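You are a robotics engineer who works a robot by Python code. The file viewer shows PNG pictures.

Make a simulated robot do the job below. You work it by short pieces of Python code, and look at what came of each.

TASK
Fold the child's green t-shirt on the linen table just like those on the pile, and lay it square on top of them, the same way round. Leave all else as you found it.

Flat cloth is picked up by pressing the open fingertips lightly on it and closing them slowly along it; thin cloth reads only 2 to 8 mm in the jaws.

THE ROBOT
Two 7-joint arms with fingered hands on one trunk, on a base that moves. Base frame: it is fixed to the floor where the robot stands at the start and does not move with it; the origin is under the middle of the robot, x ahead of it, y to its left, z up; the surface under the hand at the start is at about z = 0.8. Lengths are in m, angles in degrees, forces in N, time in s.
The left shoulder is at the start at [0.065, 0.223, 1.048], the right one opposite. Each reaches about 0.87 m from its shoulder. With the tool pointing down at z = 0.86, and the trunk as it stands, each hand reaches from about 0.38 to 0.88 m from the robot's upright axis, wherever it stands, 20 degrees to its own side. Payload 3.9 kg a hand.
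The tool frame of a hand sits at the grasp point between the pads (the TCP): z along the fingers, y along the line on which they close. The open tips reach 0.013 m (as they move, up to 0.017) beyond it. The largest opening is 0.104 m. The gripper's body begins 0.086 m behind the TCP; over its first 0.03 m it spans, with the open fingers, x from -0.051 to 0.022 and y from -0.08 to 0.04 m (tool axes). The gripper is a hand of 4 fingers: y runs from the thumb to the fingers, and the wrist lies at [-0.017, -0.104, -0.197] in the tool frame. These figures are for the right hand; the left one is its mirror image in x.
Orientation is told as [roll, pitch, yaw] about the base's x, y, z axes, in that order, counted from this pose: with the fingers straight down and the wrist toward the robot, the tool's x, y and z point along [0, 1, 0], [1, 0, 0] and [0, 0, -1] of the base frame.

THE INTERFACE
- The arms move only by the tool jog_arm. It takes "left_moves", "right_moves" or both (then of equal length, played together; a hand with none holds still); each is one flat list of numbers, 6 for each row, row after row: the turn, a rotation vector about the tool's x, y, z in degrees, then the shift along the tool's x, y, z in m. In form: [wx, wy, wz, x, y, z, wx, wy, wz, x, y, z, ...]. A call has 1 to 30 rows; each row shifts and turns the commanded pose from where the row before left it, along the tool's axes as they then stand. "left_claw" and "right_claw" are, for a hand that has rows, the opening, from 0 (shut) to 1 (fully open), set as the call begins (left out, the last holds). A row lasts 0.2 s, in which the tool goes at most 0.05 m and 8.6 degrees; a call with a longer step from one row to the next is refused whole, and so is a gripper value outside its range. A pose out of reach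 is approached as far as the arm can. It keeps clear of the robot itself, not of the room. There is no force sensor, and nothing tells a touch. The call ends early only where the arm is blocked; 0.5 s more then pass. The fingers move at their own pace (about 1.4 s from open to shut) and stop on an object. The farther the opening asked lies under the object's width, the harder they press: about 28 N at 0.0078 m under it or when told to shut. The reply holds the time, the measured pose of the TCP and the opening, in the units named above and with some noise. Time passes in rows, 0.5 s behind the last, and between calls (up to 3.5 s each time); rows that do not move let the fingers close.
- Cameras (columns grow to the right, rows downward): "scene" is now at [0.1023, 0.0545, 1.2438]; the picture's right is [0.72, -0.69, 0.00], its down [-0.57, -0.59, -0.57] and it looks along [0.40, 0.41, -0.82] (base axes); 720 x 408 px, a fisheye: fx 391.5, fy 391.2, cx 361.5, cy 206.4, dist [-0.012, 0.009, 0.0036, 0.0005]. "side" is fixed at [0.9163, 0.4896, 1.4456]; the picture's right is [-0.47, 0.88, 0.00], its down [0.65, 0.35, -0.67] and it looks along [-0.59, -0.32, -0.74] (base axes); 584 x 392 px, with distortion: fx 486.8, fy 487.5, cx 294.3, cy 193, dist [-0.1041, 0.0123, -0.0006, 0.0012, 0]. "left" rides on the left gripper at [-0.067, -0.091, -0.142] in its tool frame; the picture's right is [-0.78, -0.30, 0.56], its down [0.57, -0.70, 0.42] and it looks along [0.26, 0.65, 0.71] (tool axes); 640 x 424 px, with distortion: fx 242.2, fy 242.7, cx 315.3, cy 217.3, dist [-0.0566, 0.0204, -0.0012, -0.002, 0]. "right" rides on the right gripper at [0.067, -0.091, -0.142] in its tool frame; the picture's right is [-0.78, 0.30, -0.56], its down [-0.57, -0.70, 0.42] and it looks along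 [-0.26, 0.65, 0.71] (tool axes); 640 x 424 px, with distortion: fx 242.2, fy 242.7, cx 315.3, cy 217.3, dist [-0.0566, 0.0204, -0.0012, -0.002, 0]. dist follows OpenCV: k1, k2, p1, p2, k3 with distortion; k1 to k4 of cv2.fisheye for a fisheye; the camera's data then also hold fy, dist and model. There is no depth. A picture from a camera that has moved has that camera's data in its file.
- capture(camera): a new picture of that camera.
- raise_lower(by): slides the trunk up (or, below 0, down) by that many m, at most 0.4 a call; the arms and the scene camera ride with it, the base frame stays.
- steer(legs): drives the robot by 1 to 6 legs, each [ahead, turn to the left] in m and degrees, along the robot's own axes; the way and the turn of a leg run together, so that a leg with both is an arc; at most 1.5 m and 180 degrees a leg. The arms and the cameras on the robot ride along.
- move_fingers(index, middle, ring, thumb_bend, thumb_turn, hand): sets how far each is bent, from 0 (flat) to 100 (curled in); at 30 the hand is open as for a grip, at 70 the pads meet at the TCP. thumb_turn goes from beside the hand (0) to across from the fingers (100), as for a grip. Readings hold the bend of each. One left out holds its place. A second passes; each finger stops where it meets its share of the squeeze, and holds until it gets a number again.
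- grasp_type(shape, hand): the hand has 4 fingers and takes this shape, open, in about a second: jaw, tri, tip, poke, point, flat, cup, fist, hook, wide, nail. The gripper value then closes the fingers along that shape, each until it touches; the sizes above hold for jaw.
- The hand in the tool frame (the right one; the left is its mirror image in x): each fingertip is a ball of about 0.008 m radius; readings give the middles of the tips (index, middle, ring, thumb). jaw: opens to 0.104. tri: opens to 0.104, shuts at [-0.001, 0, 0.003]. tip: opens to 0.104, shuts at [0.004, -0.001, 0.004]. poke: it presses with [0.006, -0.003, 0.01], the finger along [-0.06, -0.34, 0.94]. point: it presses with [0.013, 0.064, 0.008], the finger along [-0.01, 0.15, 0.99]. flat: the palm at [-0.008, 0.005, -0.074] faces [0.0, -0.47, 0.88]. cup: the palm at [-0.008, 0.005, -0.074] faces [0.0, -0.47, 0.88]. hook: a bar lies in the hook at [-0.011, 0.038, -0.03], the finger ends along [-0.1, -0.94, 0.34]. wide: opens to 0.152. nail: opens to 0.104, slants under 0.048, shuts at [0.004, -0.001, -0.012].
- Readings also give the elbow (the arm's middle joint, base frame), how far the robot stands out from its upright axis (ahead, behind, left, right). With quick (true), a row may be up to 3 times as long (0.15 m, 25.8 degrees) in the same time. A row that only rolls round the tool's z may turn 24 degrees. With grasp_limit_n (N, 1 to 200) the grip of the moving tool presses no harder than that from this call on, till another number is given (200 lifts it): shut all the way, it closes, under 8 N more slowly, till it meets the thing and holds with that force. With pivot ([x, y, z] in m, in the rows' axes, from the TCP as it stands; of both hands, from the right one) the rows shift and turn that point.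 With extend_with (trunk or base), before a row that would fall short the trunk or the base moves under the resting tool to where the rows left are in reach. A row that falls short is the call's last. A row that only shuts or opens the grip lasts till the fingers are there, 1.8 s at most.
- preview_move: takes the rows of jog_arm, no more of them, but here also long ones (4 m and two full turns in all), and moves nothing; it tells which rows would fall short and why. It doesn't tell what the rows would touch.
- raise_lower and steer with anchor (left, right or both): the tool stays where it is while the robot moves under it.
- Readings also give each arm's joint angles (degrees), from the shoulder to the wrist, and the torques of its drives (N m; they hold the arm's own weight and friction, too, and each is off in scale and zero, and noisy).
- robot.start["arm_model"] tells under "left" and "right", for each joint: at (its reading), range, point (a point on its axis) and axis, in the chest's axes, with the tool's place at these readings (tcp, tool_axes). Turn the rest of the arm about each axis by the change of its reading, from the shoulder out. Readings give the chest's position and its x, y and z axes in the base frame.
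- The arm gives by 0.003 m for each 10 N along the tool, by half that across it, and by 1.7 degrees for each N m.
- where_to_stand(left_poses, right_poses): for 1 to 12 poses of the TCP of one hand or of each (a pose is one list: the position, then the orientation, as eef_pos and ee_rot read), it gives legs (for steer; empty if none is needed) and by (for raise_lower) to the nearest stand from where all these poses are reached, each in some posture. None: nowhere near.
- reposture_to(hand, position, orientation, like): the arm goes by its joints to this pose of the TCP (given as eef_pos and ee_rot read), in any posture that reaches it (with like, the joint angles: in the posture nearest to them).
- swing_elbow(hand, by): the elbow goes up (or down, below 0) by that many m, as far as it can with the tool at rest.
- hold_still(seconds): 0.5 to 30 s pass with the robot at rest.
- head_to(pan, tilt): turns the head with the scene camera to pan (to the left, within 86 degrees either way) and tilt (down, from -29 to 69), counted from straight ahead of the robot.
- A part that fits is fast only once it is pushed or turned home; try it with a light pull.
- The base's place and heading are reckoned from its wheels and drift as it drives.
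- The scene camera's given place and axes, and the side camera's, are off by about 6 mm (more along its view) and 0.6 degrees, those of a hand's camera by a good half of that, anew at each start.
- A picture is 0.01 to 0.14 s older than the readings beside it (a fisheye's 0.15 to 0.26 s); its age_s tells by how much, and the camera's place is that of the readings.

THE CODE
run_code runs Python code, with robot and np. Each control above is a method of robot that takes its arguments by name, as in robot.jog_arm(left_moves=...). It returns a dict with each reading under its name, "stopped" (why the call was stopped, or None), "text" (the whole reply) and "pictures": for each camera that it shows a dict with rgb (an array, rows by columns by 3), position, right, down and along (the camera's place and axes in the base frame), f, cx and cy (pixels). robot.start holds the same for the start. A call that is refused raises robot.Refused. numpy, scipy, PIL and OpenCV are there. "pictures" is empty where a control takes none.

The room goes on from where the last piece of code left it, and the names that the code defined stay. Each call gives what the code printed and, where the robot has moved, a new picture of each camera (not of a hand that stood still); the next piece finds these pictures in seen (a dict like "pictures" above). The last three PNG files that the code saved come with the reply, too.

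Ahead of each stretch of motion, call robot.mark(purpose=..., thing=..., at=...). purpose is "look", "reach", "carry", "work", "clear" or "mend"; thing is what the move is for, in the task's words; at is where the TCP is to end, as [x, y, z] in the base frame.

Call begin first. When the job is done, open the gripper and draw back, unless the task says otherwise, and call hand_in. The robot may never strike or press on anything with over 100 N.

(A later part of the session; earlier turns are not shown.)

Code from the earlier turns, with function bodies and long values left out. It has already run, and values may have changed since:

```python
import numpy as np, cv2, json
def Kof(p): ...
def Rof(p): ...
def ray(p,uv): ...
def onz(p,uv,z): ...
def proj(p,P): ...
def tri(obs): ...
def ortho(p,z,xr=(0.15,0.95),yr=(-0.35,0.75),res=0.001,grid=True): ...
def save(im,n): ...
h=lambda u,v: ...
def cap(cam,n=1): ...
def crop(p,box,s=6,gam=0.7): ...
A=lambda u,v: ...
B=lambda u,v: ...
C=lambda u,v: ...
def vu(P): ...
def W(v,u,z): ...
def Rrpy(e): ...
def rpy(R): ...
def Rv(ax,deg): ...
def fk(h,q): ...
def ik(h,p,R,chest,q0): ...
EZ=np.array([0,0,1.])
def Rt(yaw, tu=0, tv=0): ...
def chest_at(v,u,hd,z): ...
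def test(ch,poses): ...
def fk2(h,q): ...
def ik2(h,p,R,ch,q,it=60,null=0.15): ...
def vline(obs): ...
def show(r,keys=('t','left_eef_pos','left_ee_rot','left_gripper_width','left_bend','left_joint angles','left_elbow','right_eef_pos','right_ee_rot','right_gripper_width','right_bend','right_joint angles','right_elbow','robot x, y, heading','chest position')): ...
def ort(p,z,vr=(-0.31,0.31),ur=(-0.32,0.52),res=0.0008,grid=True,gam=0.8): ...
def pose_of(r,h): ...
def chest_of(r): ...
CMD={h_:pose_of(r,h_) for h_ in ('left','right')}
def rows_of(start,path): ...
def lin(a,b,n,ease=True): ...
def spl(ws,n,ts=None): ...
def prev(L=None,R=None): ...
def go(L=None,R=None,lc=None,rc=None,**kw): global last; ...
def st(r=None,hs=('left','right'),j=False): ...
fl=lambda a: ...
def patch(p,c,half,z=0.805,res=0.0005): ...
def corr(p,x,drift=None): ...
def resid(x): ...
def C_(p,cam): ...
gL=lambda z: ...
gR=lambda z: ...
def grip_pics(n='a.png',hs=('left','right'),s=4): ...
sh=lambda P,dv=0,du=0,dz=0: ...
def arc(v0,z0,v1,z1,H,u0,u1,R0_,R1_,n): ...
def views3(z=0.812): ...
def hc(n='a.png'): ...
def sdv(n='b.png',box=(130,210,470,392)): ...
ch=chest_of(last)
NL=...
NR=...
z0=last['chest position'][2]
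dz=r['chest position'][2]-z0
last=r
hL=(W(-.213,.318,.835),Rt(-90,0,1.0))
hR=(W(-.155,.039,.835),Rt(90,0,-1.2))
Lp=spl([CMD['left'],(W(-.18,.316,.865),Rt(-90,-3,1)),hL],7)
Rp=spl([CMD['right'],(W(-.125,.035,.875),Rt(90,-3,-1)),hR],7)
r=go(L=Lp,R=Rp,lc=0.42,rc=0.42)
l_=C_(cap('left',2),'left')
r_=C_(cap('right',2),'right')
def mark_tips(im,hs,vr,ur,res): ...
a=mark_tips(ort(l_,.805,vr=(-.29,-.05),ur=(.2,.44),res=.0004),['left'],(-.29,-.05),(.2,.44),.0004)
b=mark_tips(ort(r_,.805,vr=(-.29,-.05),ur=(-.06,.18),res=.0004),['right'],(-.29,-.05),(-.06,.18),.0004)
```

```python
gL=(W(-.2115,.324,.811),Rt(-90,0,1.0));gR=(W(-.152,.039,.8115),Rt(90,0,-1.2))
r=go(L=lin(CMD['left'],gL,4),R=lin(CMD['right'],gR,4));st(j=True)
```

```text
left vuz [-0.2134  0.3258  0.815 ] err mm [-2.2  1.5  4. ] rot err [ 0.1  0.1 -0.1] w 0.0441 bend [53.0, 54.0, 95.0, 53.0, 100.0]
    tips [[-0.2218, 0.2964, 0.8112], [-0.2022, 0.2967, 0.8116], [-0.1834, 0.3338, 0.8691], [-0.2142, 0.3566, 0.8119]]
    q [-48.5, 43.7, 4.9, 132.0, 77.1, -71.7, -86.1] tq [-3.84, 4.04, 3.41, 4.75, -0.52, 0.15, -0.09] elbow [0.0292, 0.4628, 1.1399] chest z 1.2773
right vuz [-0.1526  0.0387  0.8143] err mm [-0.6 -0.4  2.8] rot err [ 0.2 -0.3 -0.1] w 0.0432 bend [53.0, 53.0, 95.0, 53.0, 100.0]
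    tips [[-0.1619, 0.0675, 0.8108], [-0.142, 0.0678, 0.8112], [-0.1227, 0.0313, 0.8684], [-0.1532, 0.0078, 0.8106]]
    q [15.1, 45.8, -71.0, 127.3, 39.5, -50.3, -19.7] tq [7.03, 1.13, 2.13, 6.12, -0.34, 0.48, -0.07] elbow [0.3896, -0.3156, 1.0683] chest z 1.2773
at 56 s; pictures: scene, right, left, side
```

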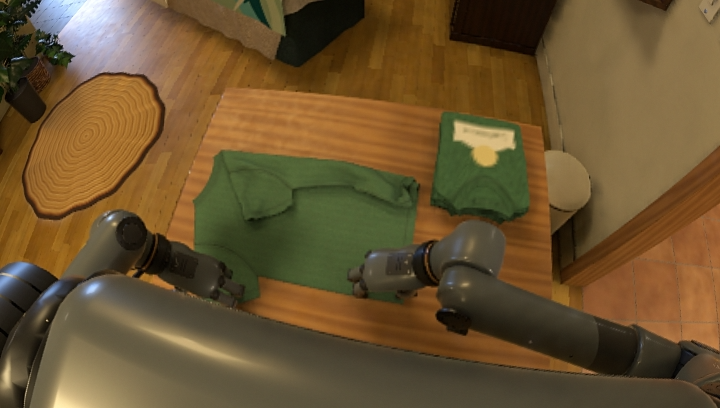

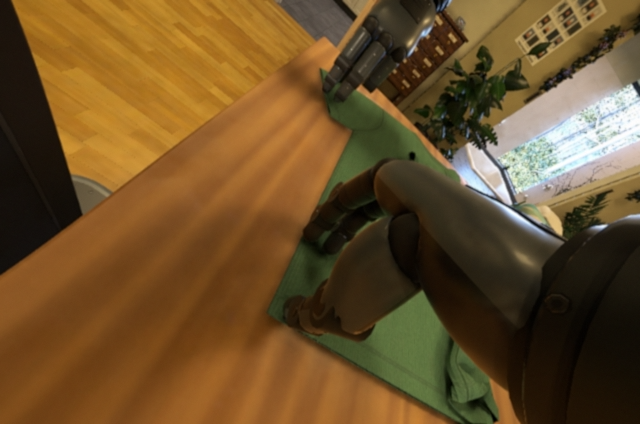

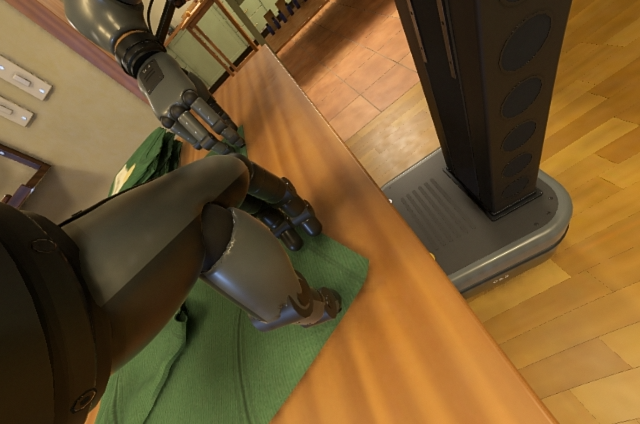

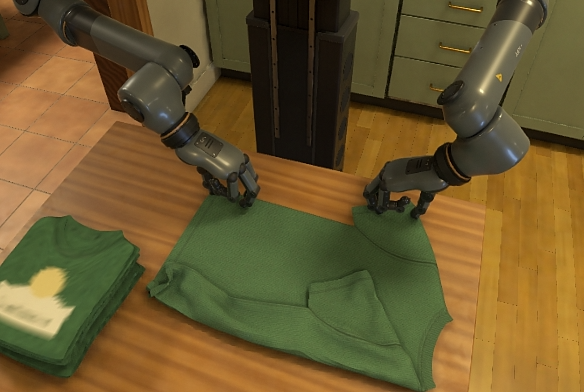

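```python
for c,du,dv in [(.30,.005,.003),(.18,.005,.003),(.08,.002,.001)]:
    r=go(L=[sh(CMD['left'],dv=dv,du=-du)],R=[sh(CMD['right'],dv=dv,du=du)],lc=c,rc=c)
r=go(L=[CMD['left']]*2,R=[CMD['right']]*2,lc=0,rc=0);st(j=True)
grip_pics();views3(0.808);
```

```text
left vuz [-0.2074  0.3137  0.8126] err mm [-3.1  1.2  1.6] rot err [-0.2  0.1 -0.1] w 0.0025 bend [70.0, 71.0, 100.0, 69.0, 100.0]
    tips [[-0.2146, 0.3056, 0.8095], [-0.1963, 0.3071, 0.8106], [-0.1776, 0.3195, 0.8765], [-0.2088, 0.3217, 0.8106]]
    q [-47.1, 43.6, 2.9, 132.5, 75.6, -71.4, -84.1] tq [-2.66, 3.92, 2.87, 4.32, -0.41, 0.23, -0.24] elbow [0.0324, 0.4629, 1.133] chest z 1.2778
right vuz [-0.1454  0.0505  0.8143] err mm [-0.3 -0.5  2.8] rot err [-0.1 -0.2 -0.1] w 0.0 bend [69.0, 71.0, 96.0, 70.0, 100.0]
    tips [[-0.1522, 0.0558, 0.8083], [-0.1346, 0.0554, 0.8093], [-0.1156, 0.042, 0.8691], [-0.1457, 0.0429, 0.8098]]
    q [16.4, 43.5, -71.1, 125.6, 39.9, -50.7, -19.4] tq [6.12, 2.65, 2.63, 5.75, -0.41, 0.41, -0.19] elbow [0.398, -0.3058, 1.0625] chest z 1.2778
at 60 s; pictures: scene, right, left, side, a.png, c.png
```

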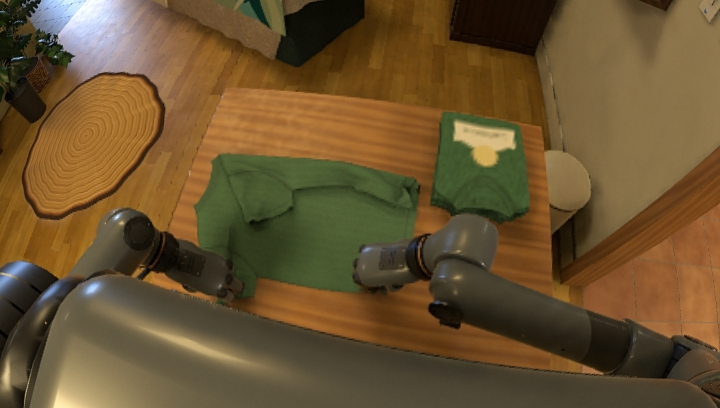

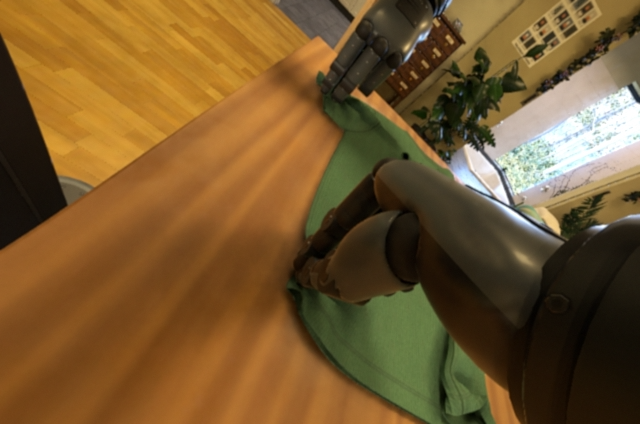

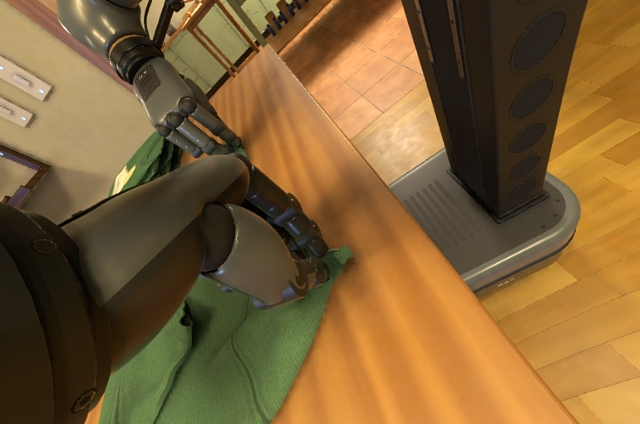

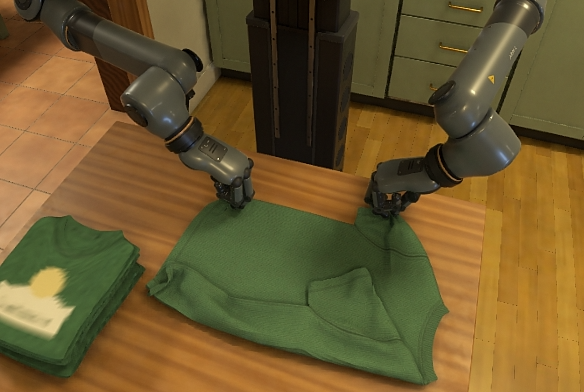

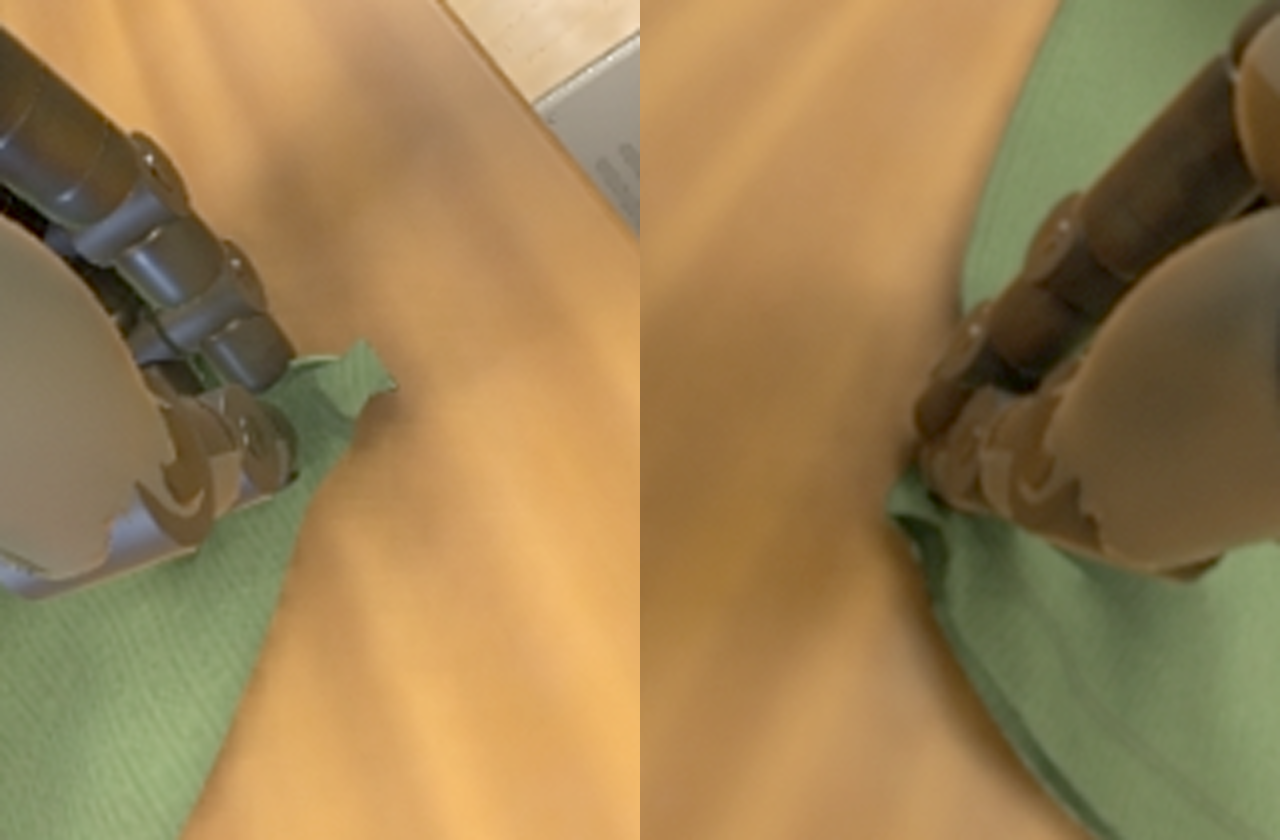

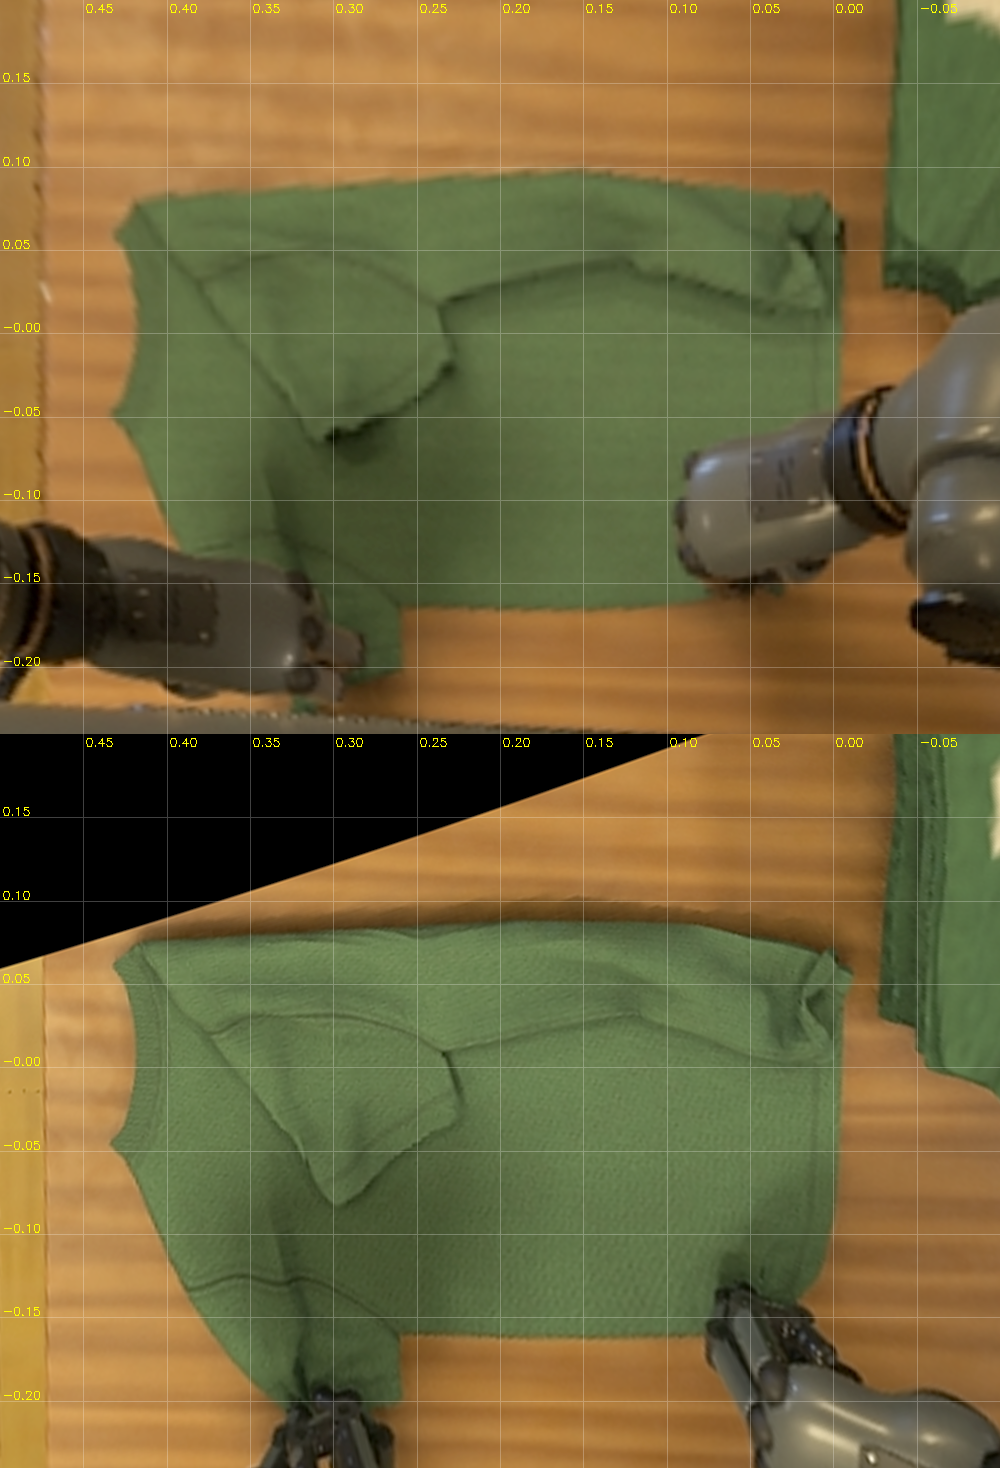

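```python
wl=[CMD['left'],(W(-.187,.322,.86),Rt(-90,15)),(W(-.14,.33,.898),Rt(-90,32)),(W(-.088,.331,.908),Rt(-90,44)),(W(-.048,.331,.886),Rt(-90,48)),(W(-.02,.33,.858),Rt(-90,48))]
wr=[CMD['right'],(W(-.137,.052,.838),Rt(90,18)),(W(-.117,.052,.854),Rt(90,38)),(W(-.094,.052,.861),Rt(90,52)),(W(-.076,.05,.856),Rt(90,57)),(W(-.06,.048,.846),Rt(90,58))]
aL=spl(wl,17);aR=spl(wr,17)
prev(L=aL,R=aR)
robot.mark(purpose='work',thing="fold the near side of the green t-shirt in",at=fl(wr[-1][0]))
r=go(L=aL[:8],R=aR[:8]);st(j=True)
hc();sdv(box=(140,150,480,340))
```

```text
left_moves 17 max turn 5.8 max step 0.022
right_moves 17 max turn 6.9 max step 0.009
every row is in reach
left fingertips at the last pose, as now bent (base frame): [[0.538, 0.418, 0.861], [0.55, 0.422, 0.848], [0.609, 0.442, 0.878], [0.54, 0.435, 0.857]]
right fingertips at the last pose, as now bent (base frame): [[0.546, 0.141, 0.85], [0.554, 0.148, 0.834], [0.617, 0.146, 0.851], [0.551, 0.136, 0.844]]
left vuz [-0.1244  0.3315  0.9007] err mm [-1.4  0.5 -2.1] rot err [-0.2 -0.   0. ] w 0.0019 bend [70.0, 71.0, 100.0, 69.0, 100.0]
    tips [[-0.1327, 0.3231, 0.9015], [-0.1168, 0.3249, 0.8925], [-0.0621, 0.3353, 0.9351], [-0.1266, 0.3396, 0.9]]
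    q [-7.9, 58.6, -6.6, 111.0, 104.3, -100.7, -51.5] tq [7.3, 6.78, 6.62, 4.96, 0.09, -0.03, -0.12] elbow [0.2081, 0.5467, 1.1218] chest z 1.2778
right vuz [-0.1076  0.0518  0.8572] err mm [ 2. -0.  0.] rot err [-0.1  0.1 -0.2] w 0.0 bend [71.0, 71.0, 100.0, 70.0, 100.0]
    tips [[-0.1155, 0.0527, 0.8593], [-0.1019, 0.0572, 0.8468], [-0.0419, 0.0469, 0.8841], [-0.1087, 0.047, 0.8544]]
    q [34.1, 31.4, -58.4, 96.7, 98.8, -75.5, -26.0] tq [13.62, 1.34, 6.21, 6.53, 0.37, 0.23, -0.16] elbow [0.4841, -0.2317, 1.0768] chest z 1.2778
at 63 s; pictures: scene, right, left, side, a.png, b.png
```

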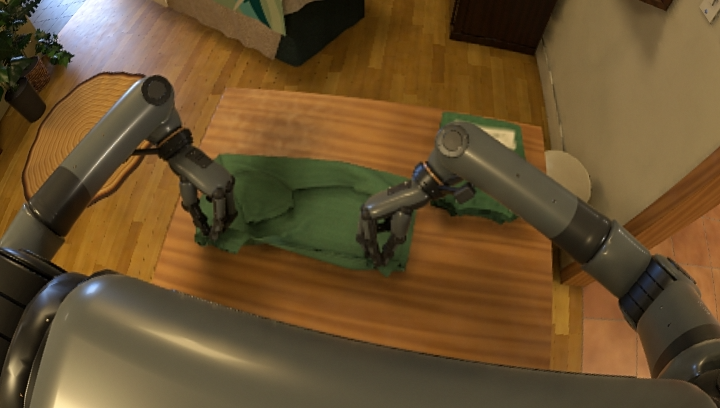

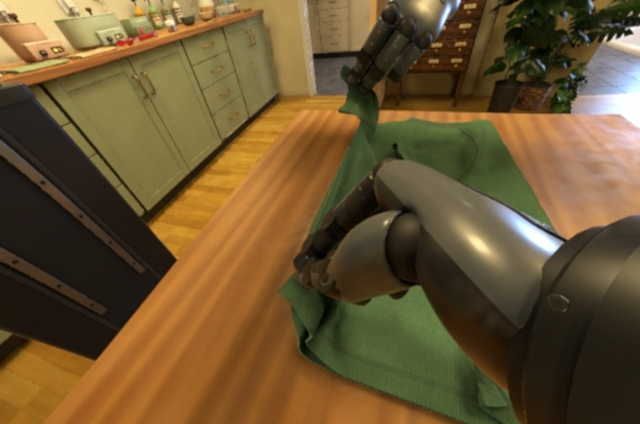

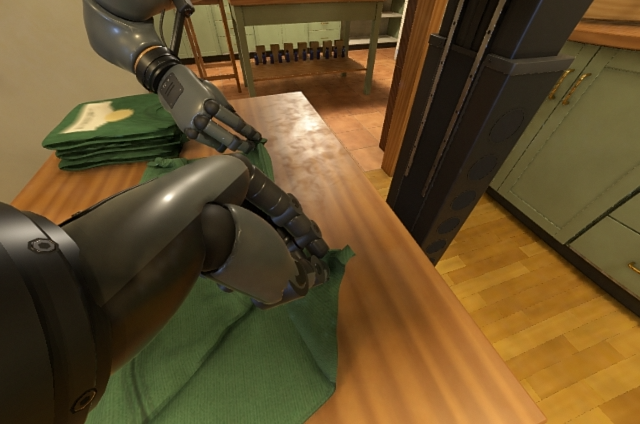

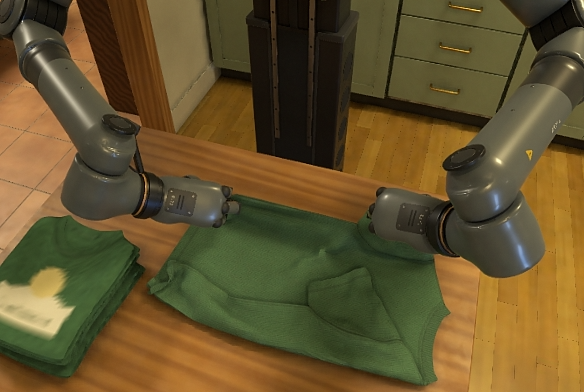

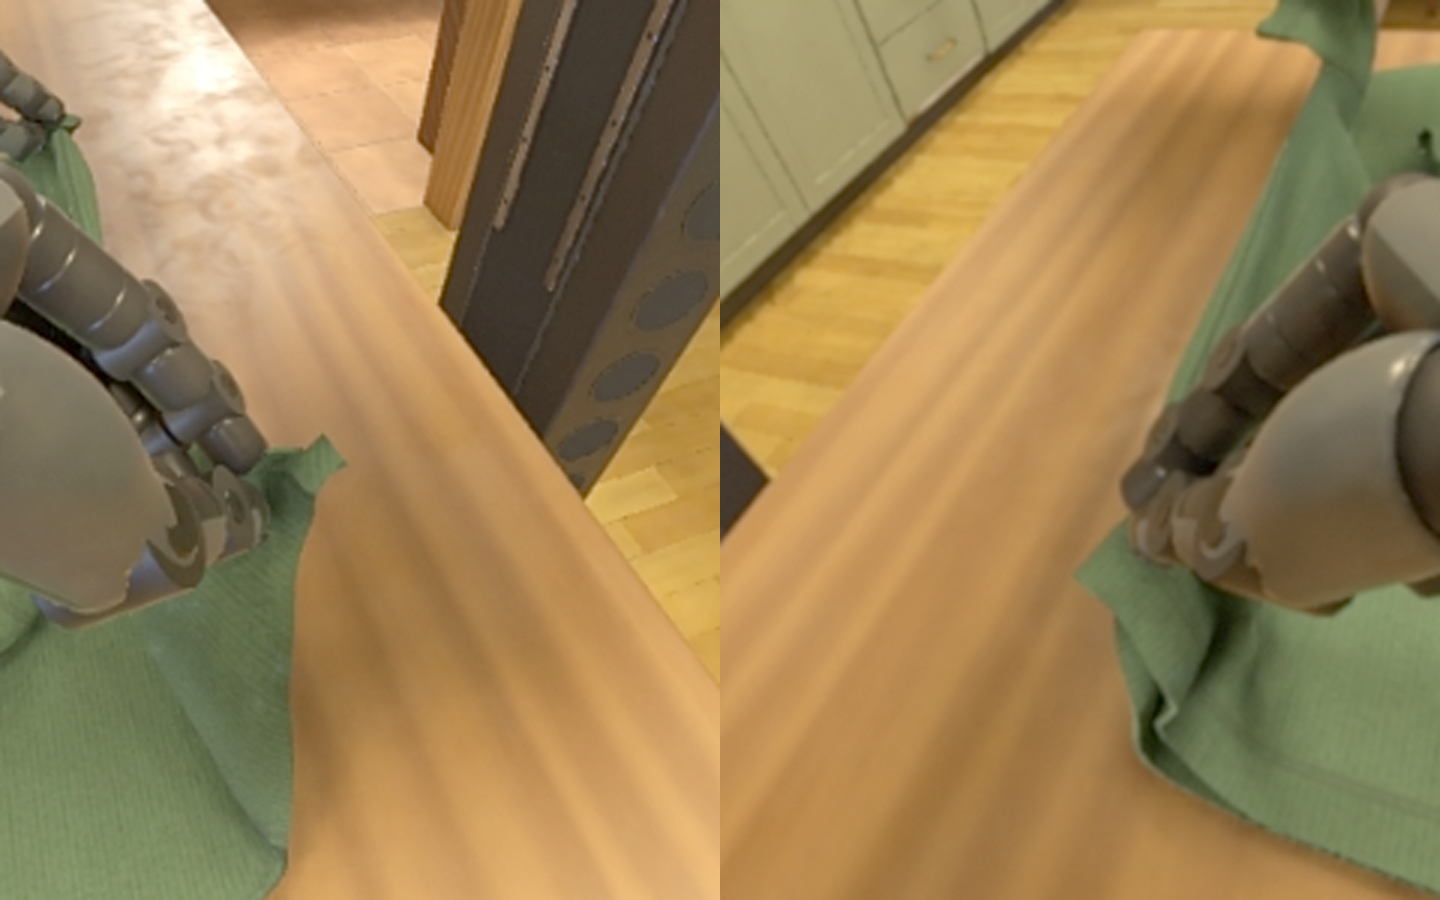

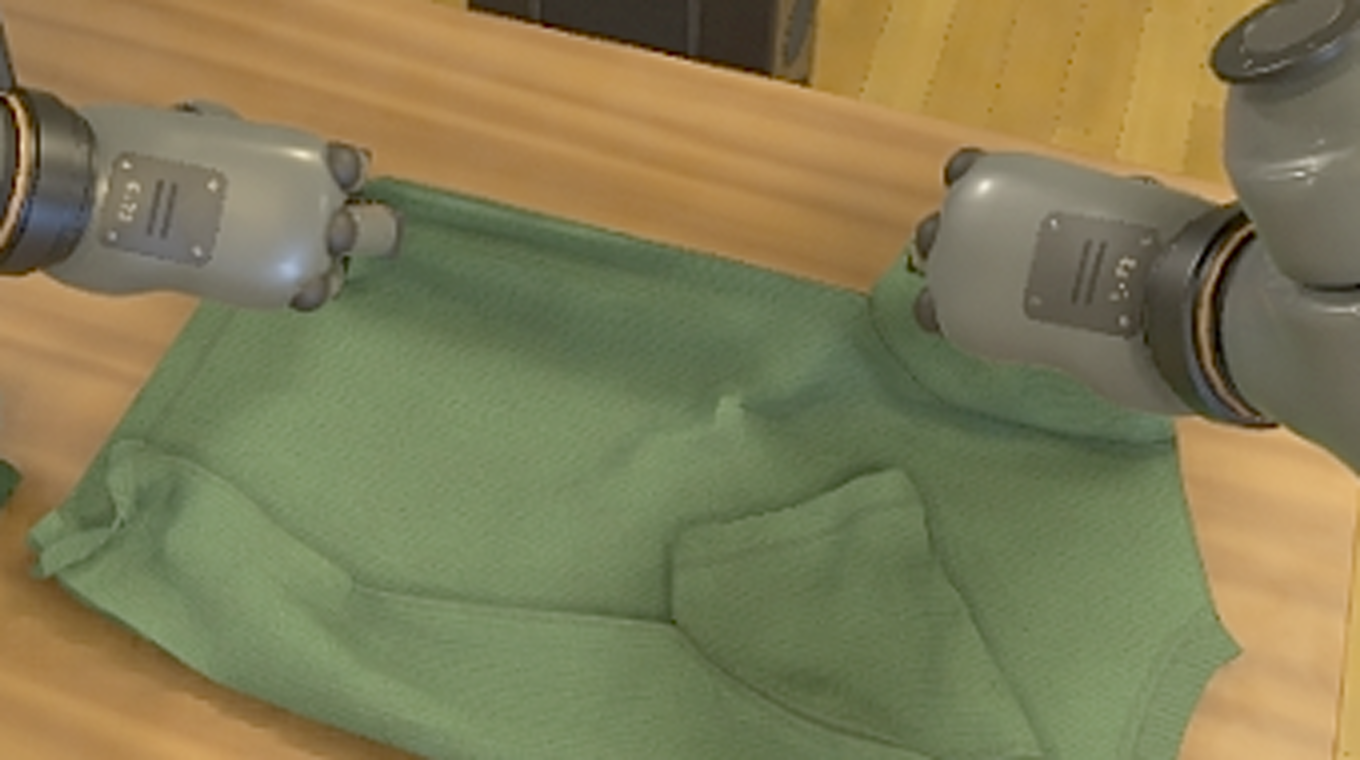

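```python
r=go(L=aL[8:16],R=aR[8:16]);st(j=True)
hc();sdv(box=(140,150,480,340));views3(0.81);
```

```text
left vuz [-0.0245  0.3309  0.8617] err mm [-0.   0.7 -2.3] rot err [-0.1  0.2  0. ] w 0.0019 bend [70.0, 71.0, 100.0, 69.0, 100.0]
    tips [[-0.0324, 0.3225, 0.8642], [-0.0187, 0.3243, 0.8521], [0.0436, 0.3347, 0.8825], [-0.0263, 0.3369, 0.8616]]
    q [26.6, 51.3, -34.3, 70.6, 109.5, -106.5, -56.9] tq [15.43, 7.82, 6.01, 3.96, 0.1, -0.25, -0.12] elbow [0.3571, 0.5202, 1.1198] chest z 1.2775
right vuz [-0.0624  0.0479  0.8467] err mm [ 0.6 -0.4 -1.7] rot err [ 0.  -0.2  0. ] w 0.0 bend [71.0, 71.0, 100.0, 70.0, 100.0]
    tips [[-0.0695, 0.0489, 0.8507], [-0.0596, 0.0533, 0.8352], [0.008, 0.043, 0.8557], [-0.0642, 0.0431, 0.8444]]
    q [41.7, 18.4, -55.4, 65.3, 109.9, -89.3, -33.2] tq [15.58, 0.72, 5.09, 5.71, 0.64, -0.16, -0.07] elbow [0.51, -0.1573, 1.0794] chest z 1.2775
at 66 s; pictures: scene, right, left, side, a.png, b.png, c.png
```

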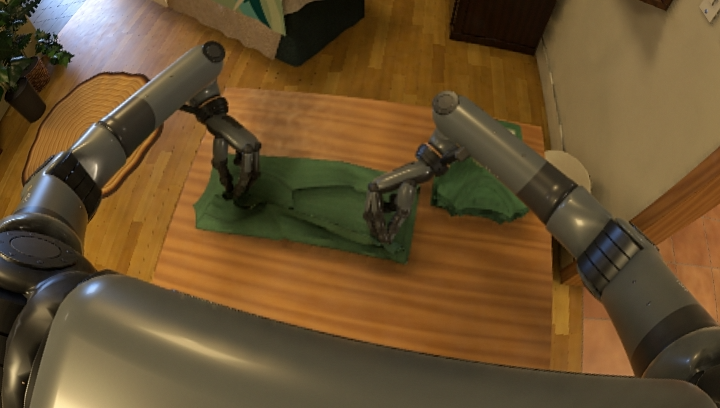

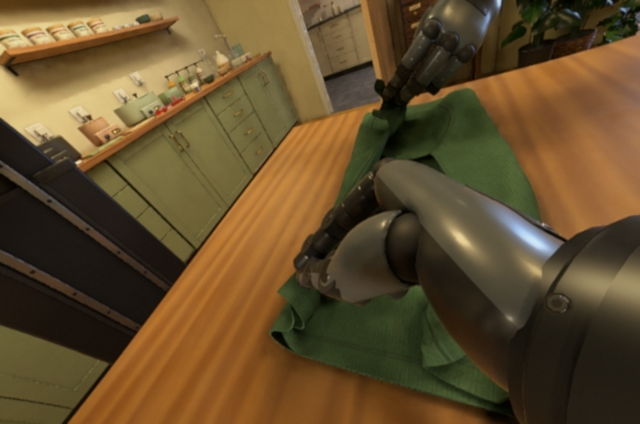

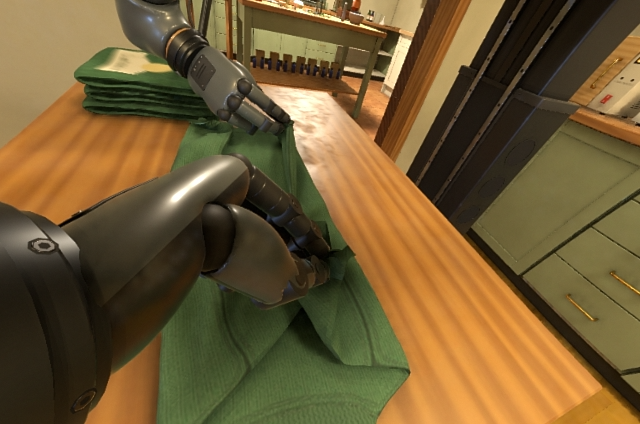

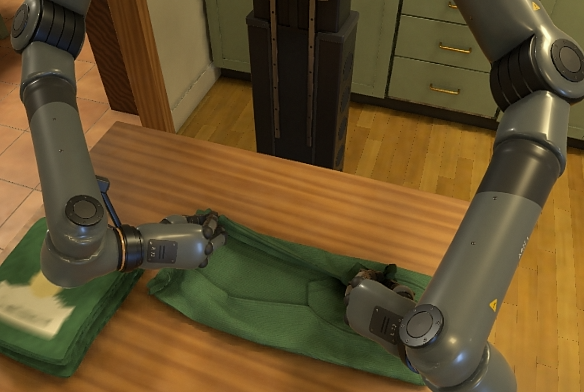

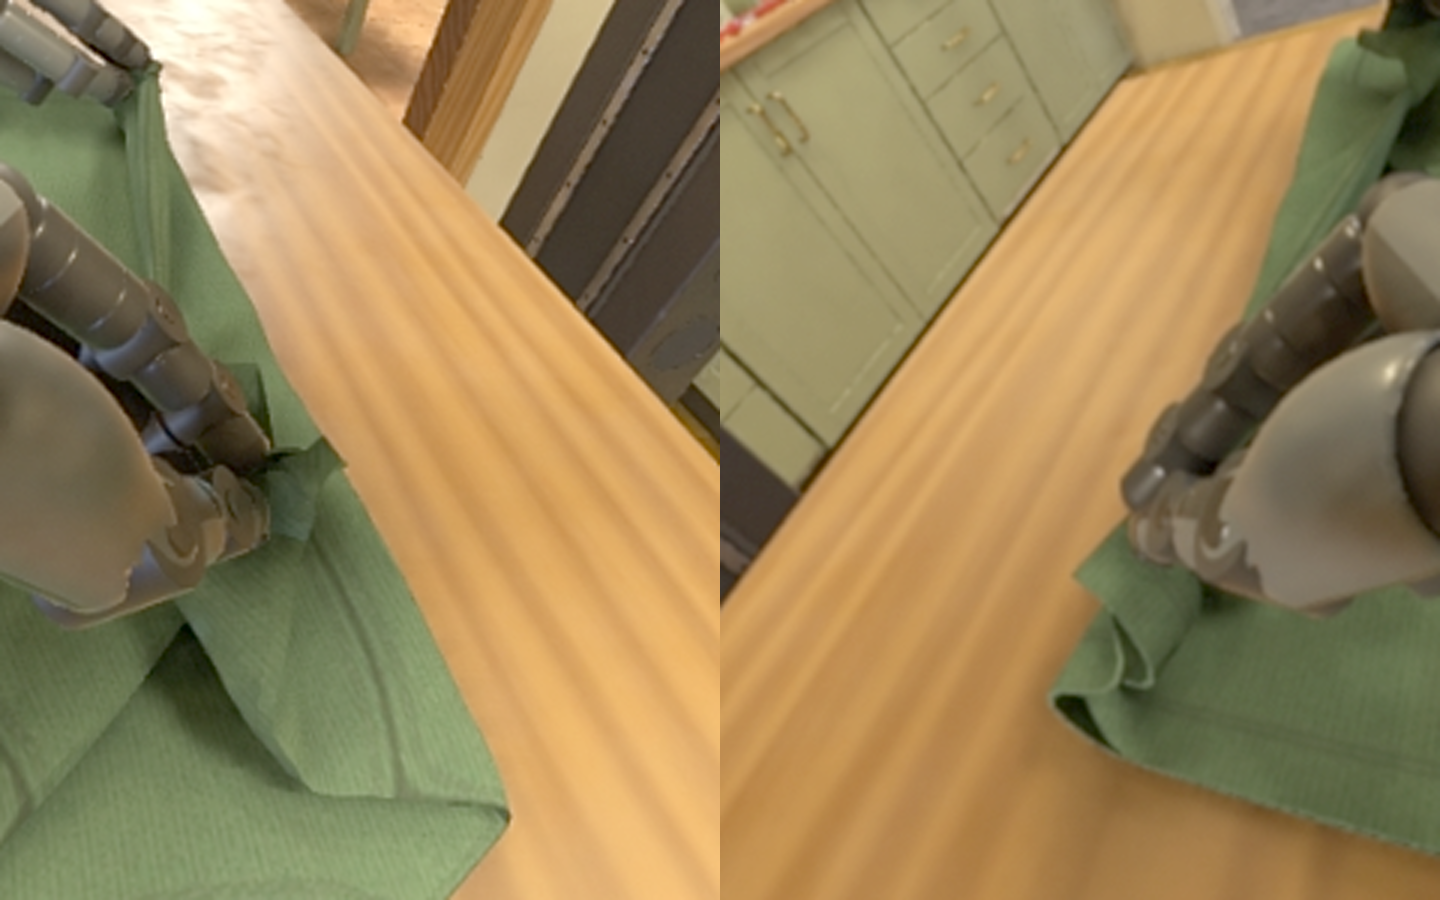

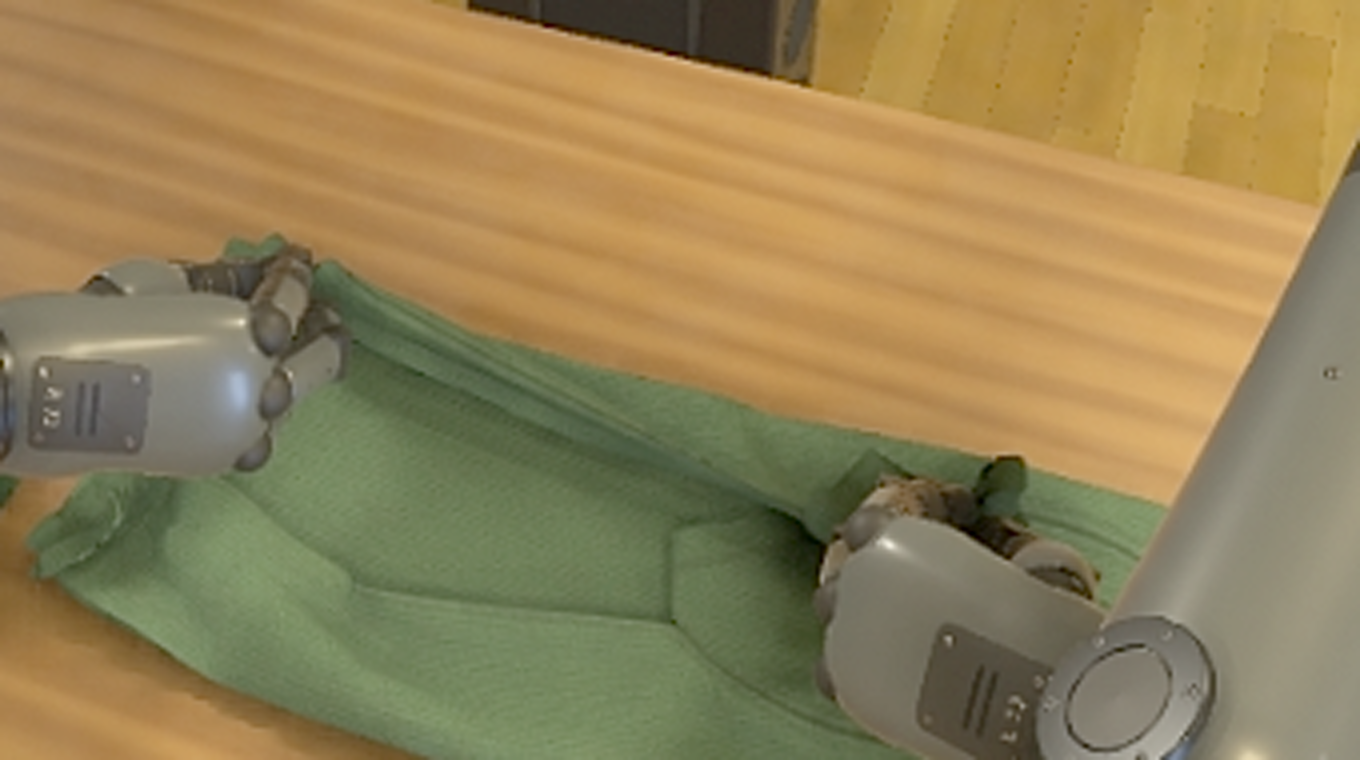

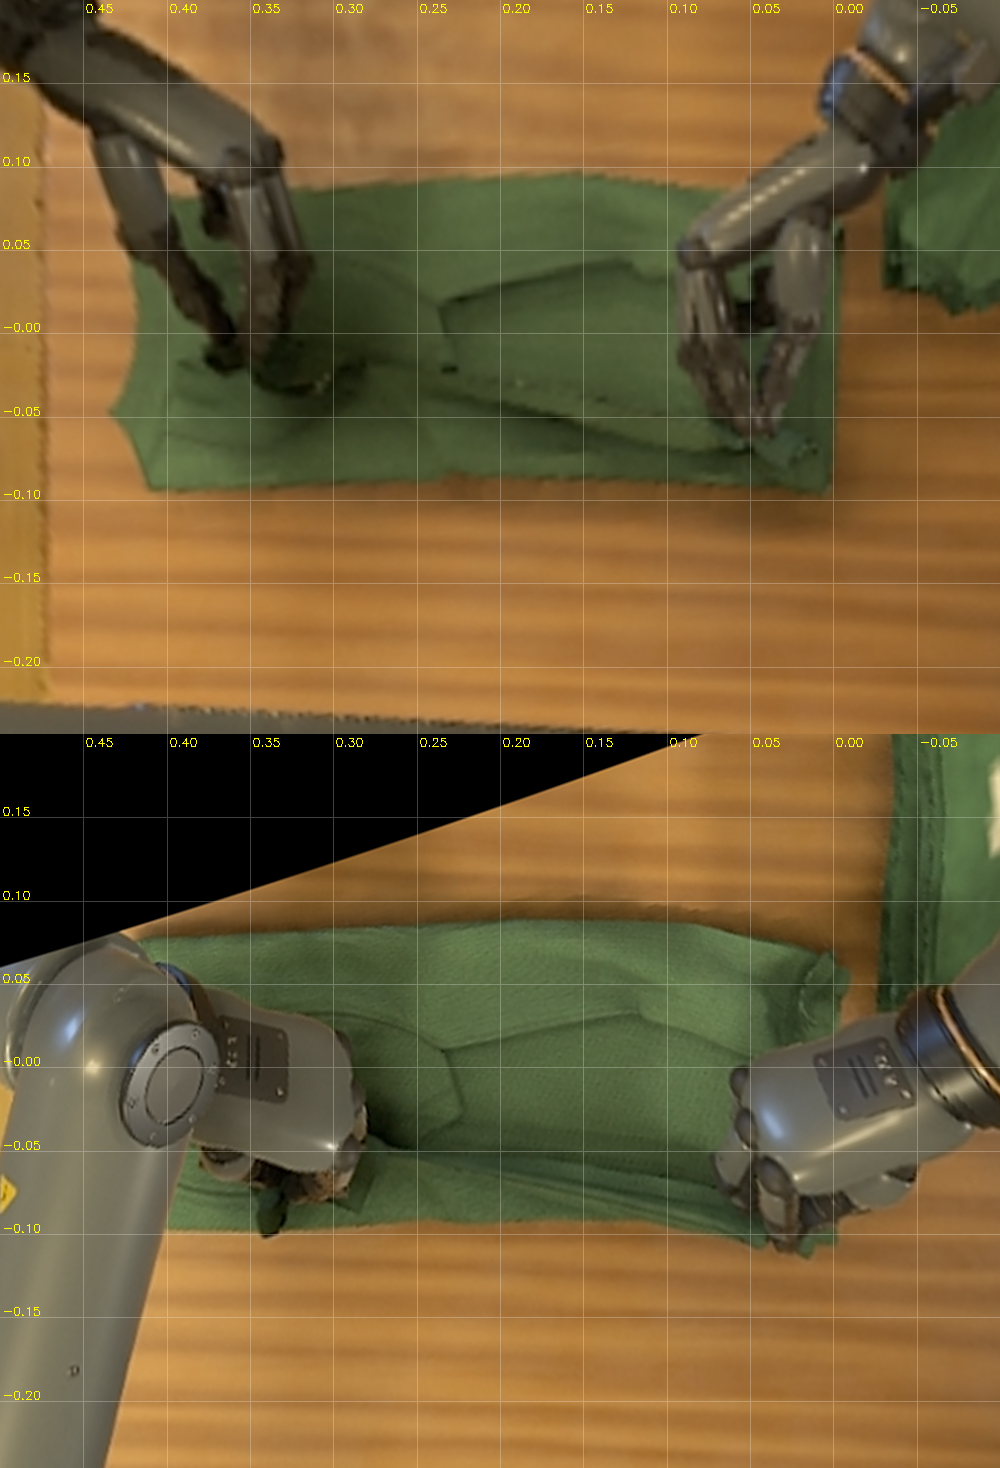

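```python
r=go(L=lin(CMD['left'],(W(-.008,.33,.856),Rt(-90,48)),3),R=lin(CMD['right'],(W(-.046,.048,.843),Rt(90,58)),3))
s1_=cap('scene',2)
robot.mark(purpose='clear',thing="near sleeve and hem corner of the green t-shirt",at=fl(W(-.02,.045,.885)))
r=go(L=[CMD['left']]*3+spl([CMD['left'],(W(0.0,.325,.888),Rt(-90,38)),(W(-.03,.315,.90),Rt(-90,22))],5),R=[CMD['right']]*3+spl([CMD['right'],(W(-.03,.046,.875),Rt(90,46)),(W(-.045,.042,.895),Rt(90,28))],5),lc=.3,rc=.3);st()
hc();sdv(box=(140,170,480,360));views3(0.81);
```

```text
left vuz [-0.033   0.3176  0.8996] err mm [-3.4  2.1 -0.4] rot err [0.1 0.  0.1] w 0.0309 bend [58.0, 58.0, 95.0, 59.0, 100.0]
    tips [[-0.0433, 0.2941, 0.8992], [-0.0242, 0.2941, 0.8912], [0.0155, 0.3245, 0.939], [-0.034, 0.3429, 0.897]]
right vuz [-0.0464  0.0414  0.8931] err mm [-1.2 -0.8 -1.9] rot err [-0.2  0.2 -0.1] w 0.0306 bend [58.0, 58.0, 95.0, 60.0, 100.0]
    tips [[-0.0556, 0.0639, 0.8937], [-0.0377, 0.0644, 0.8843], [0.006, 0.0338, 0.9266], [-0.0481, 0.0162, 0.8911]]
at 71 s; pictures: scene, right, left, side, a.png, b.png, c.png
```

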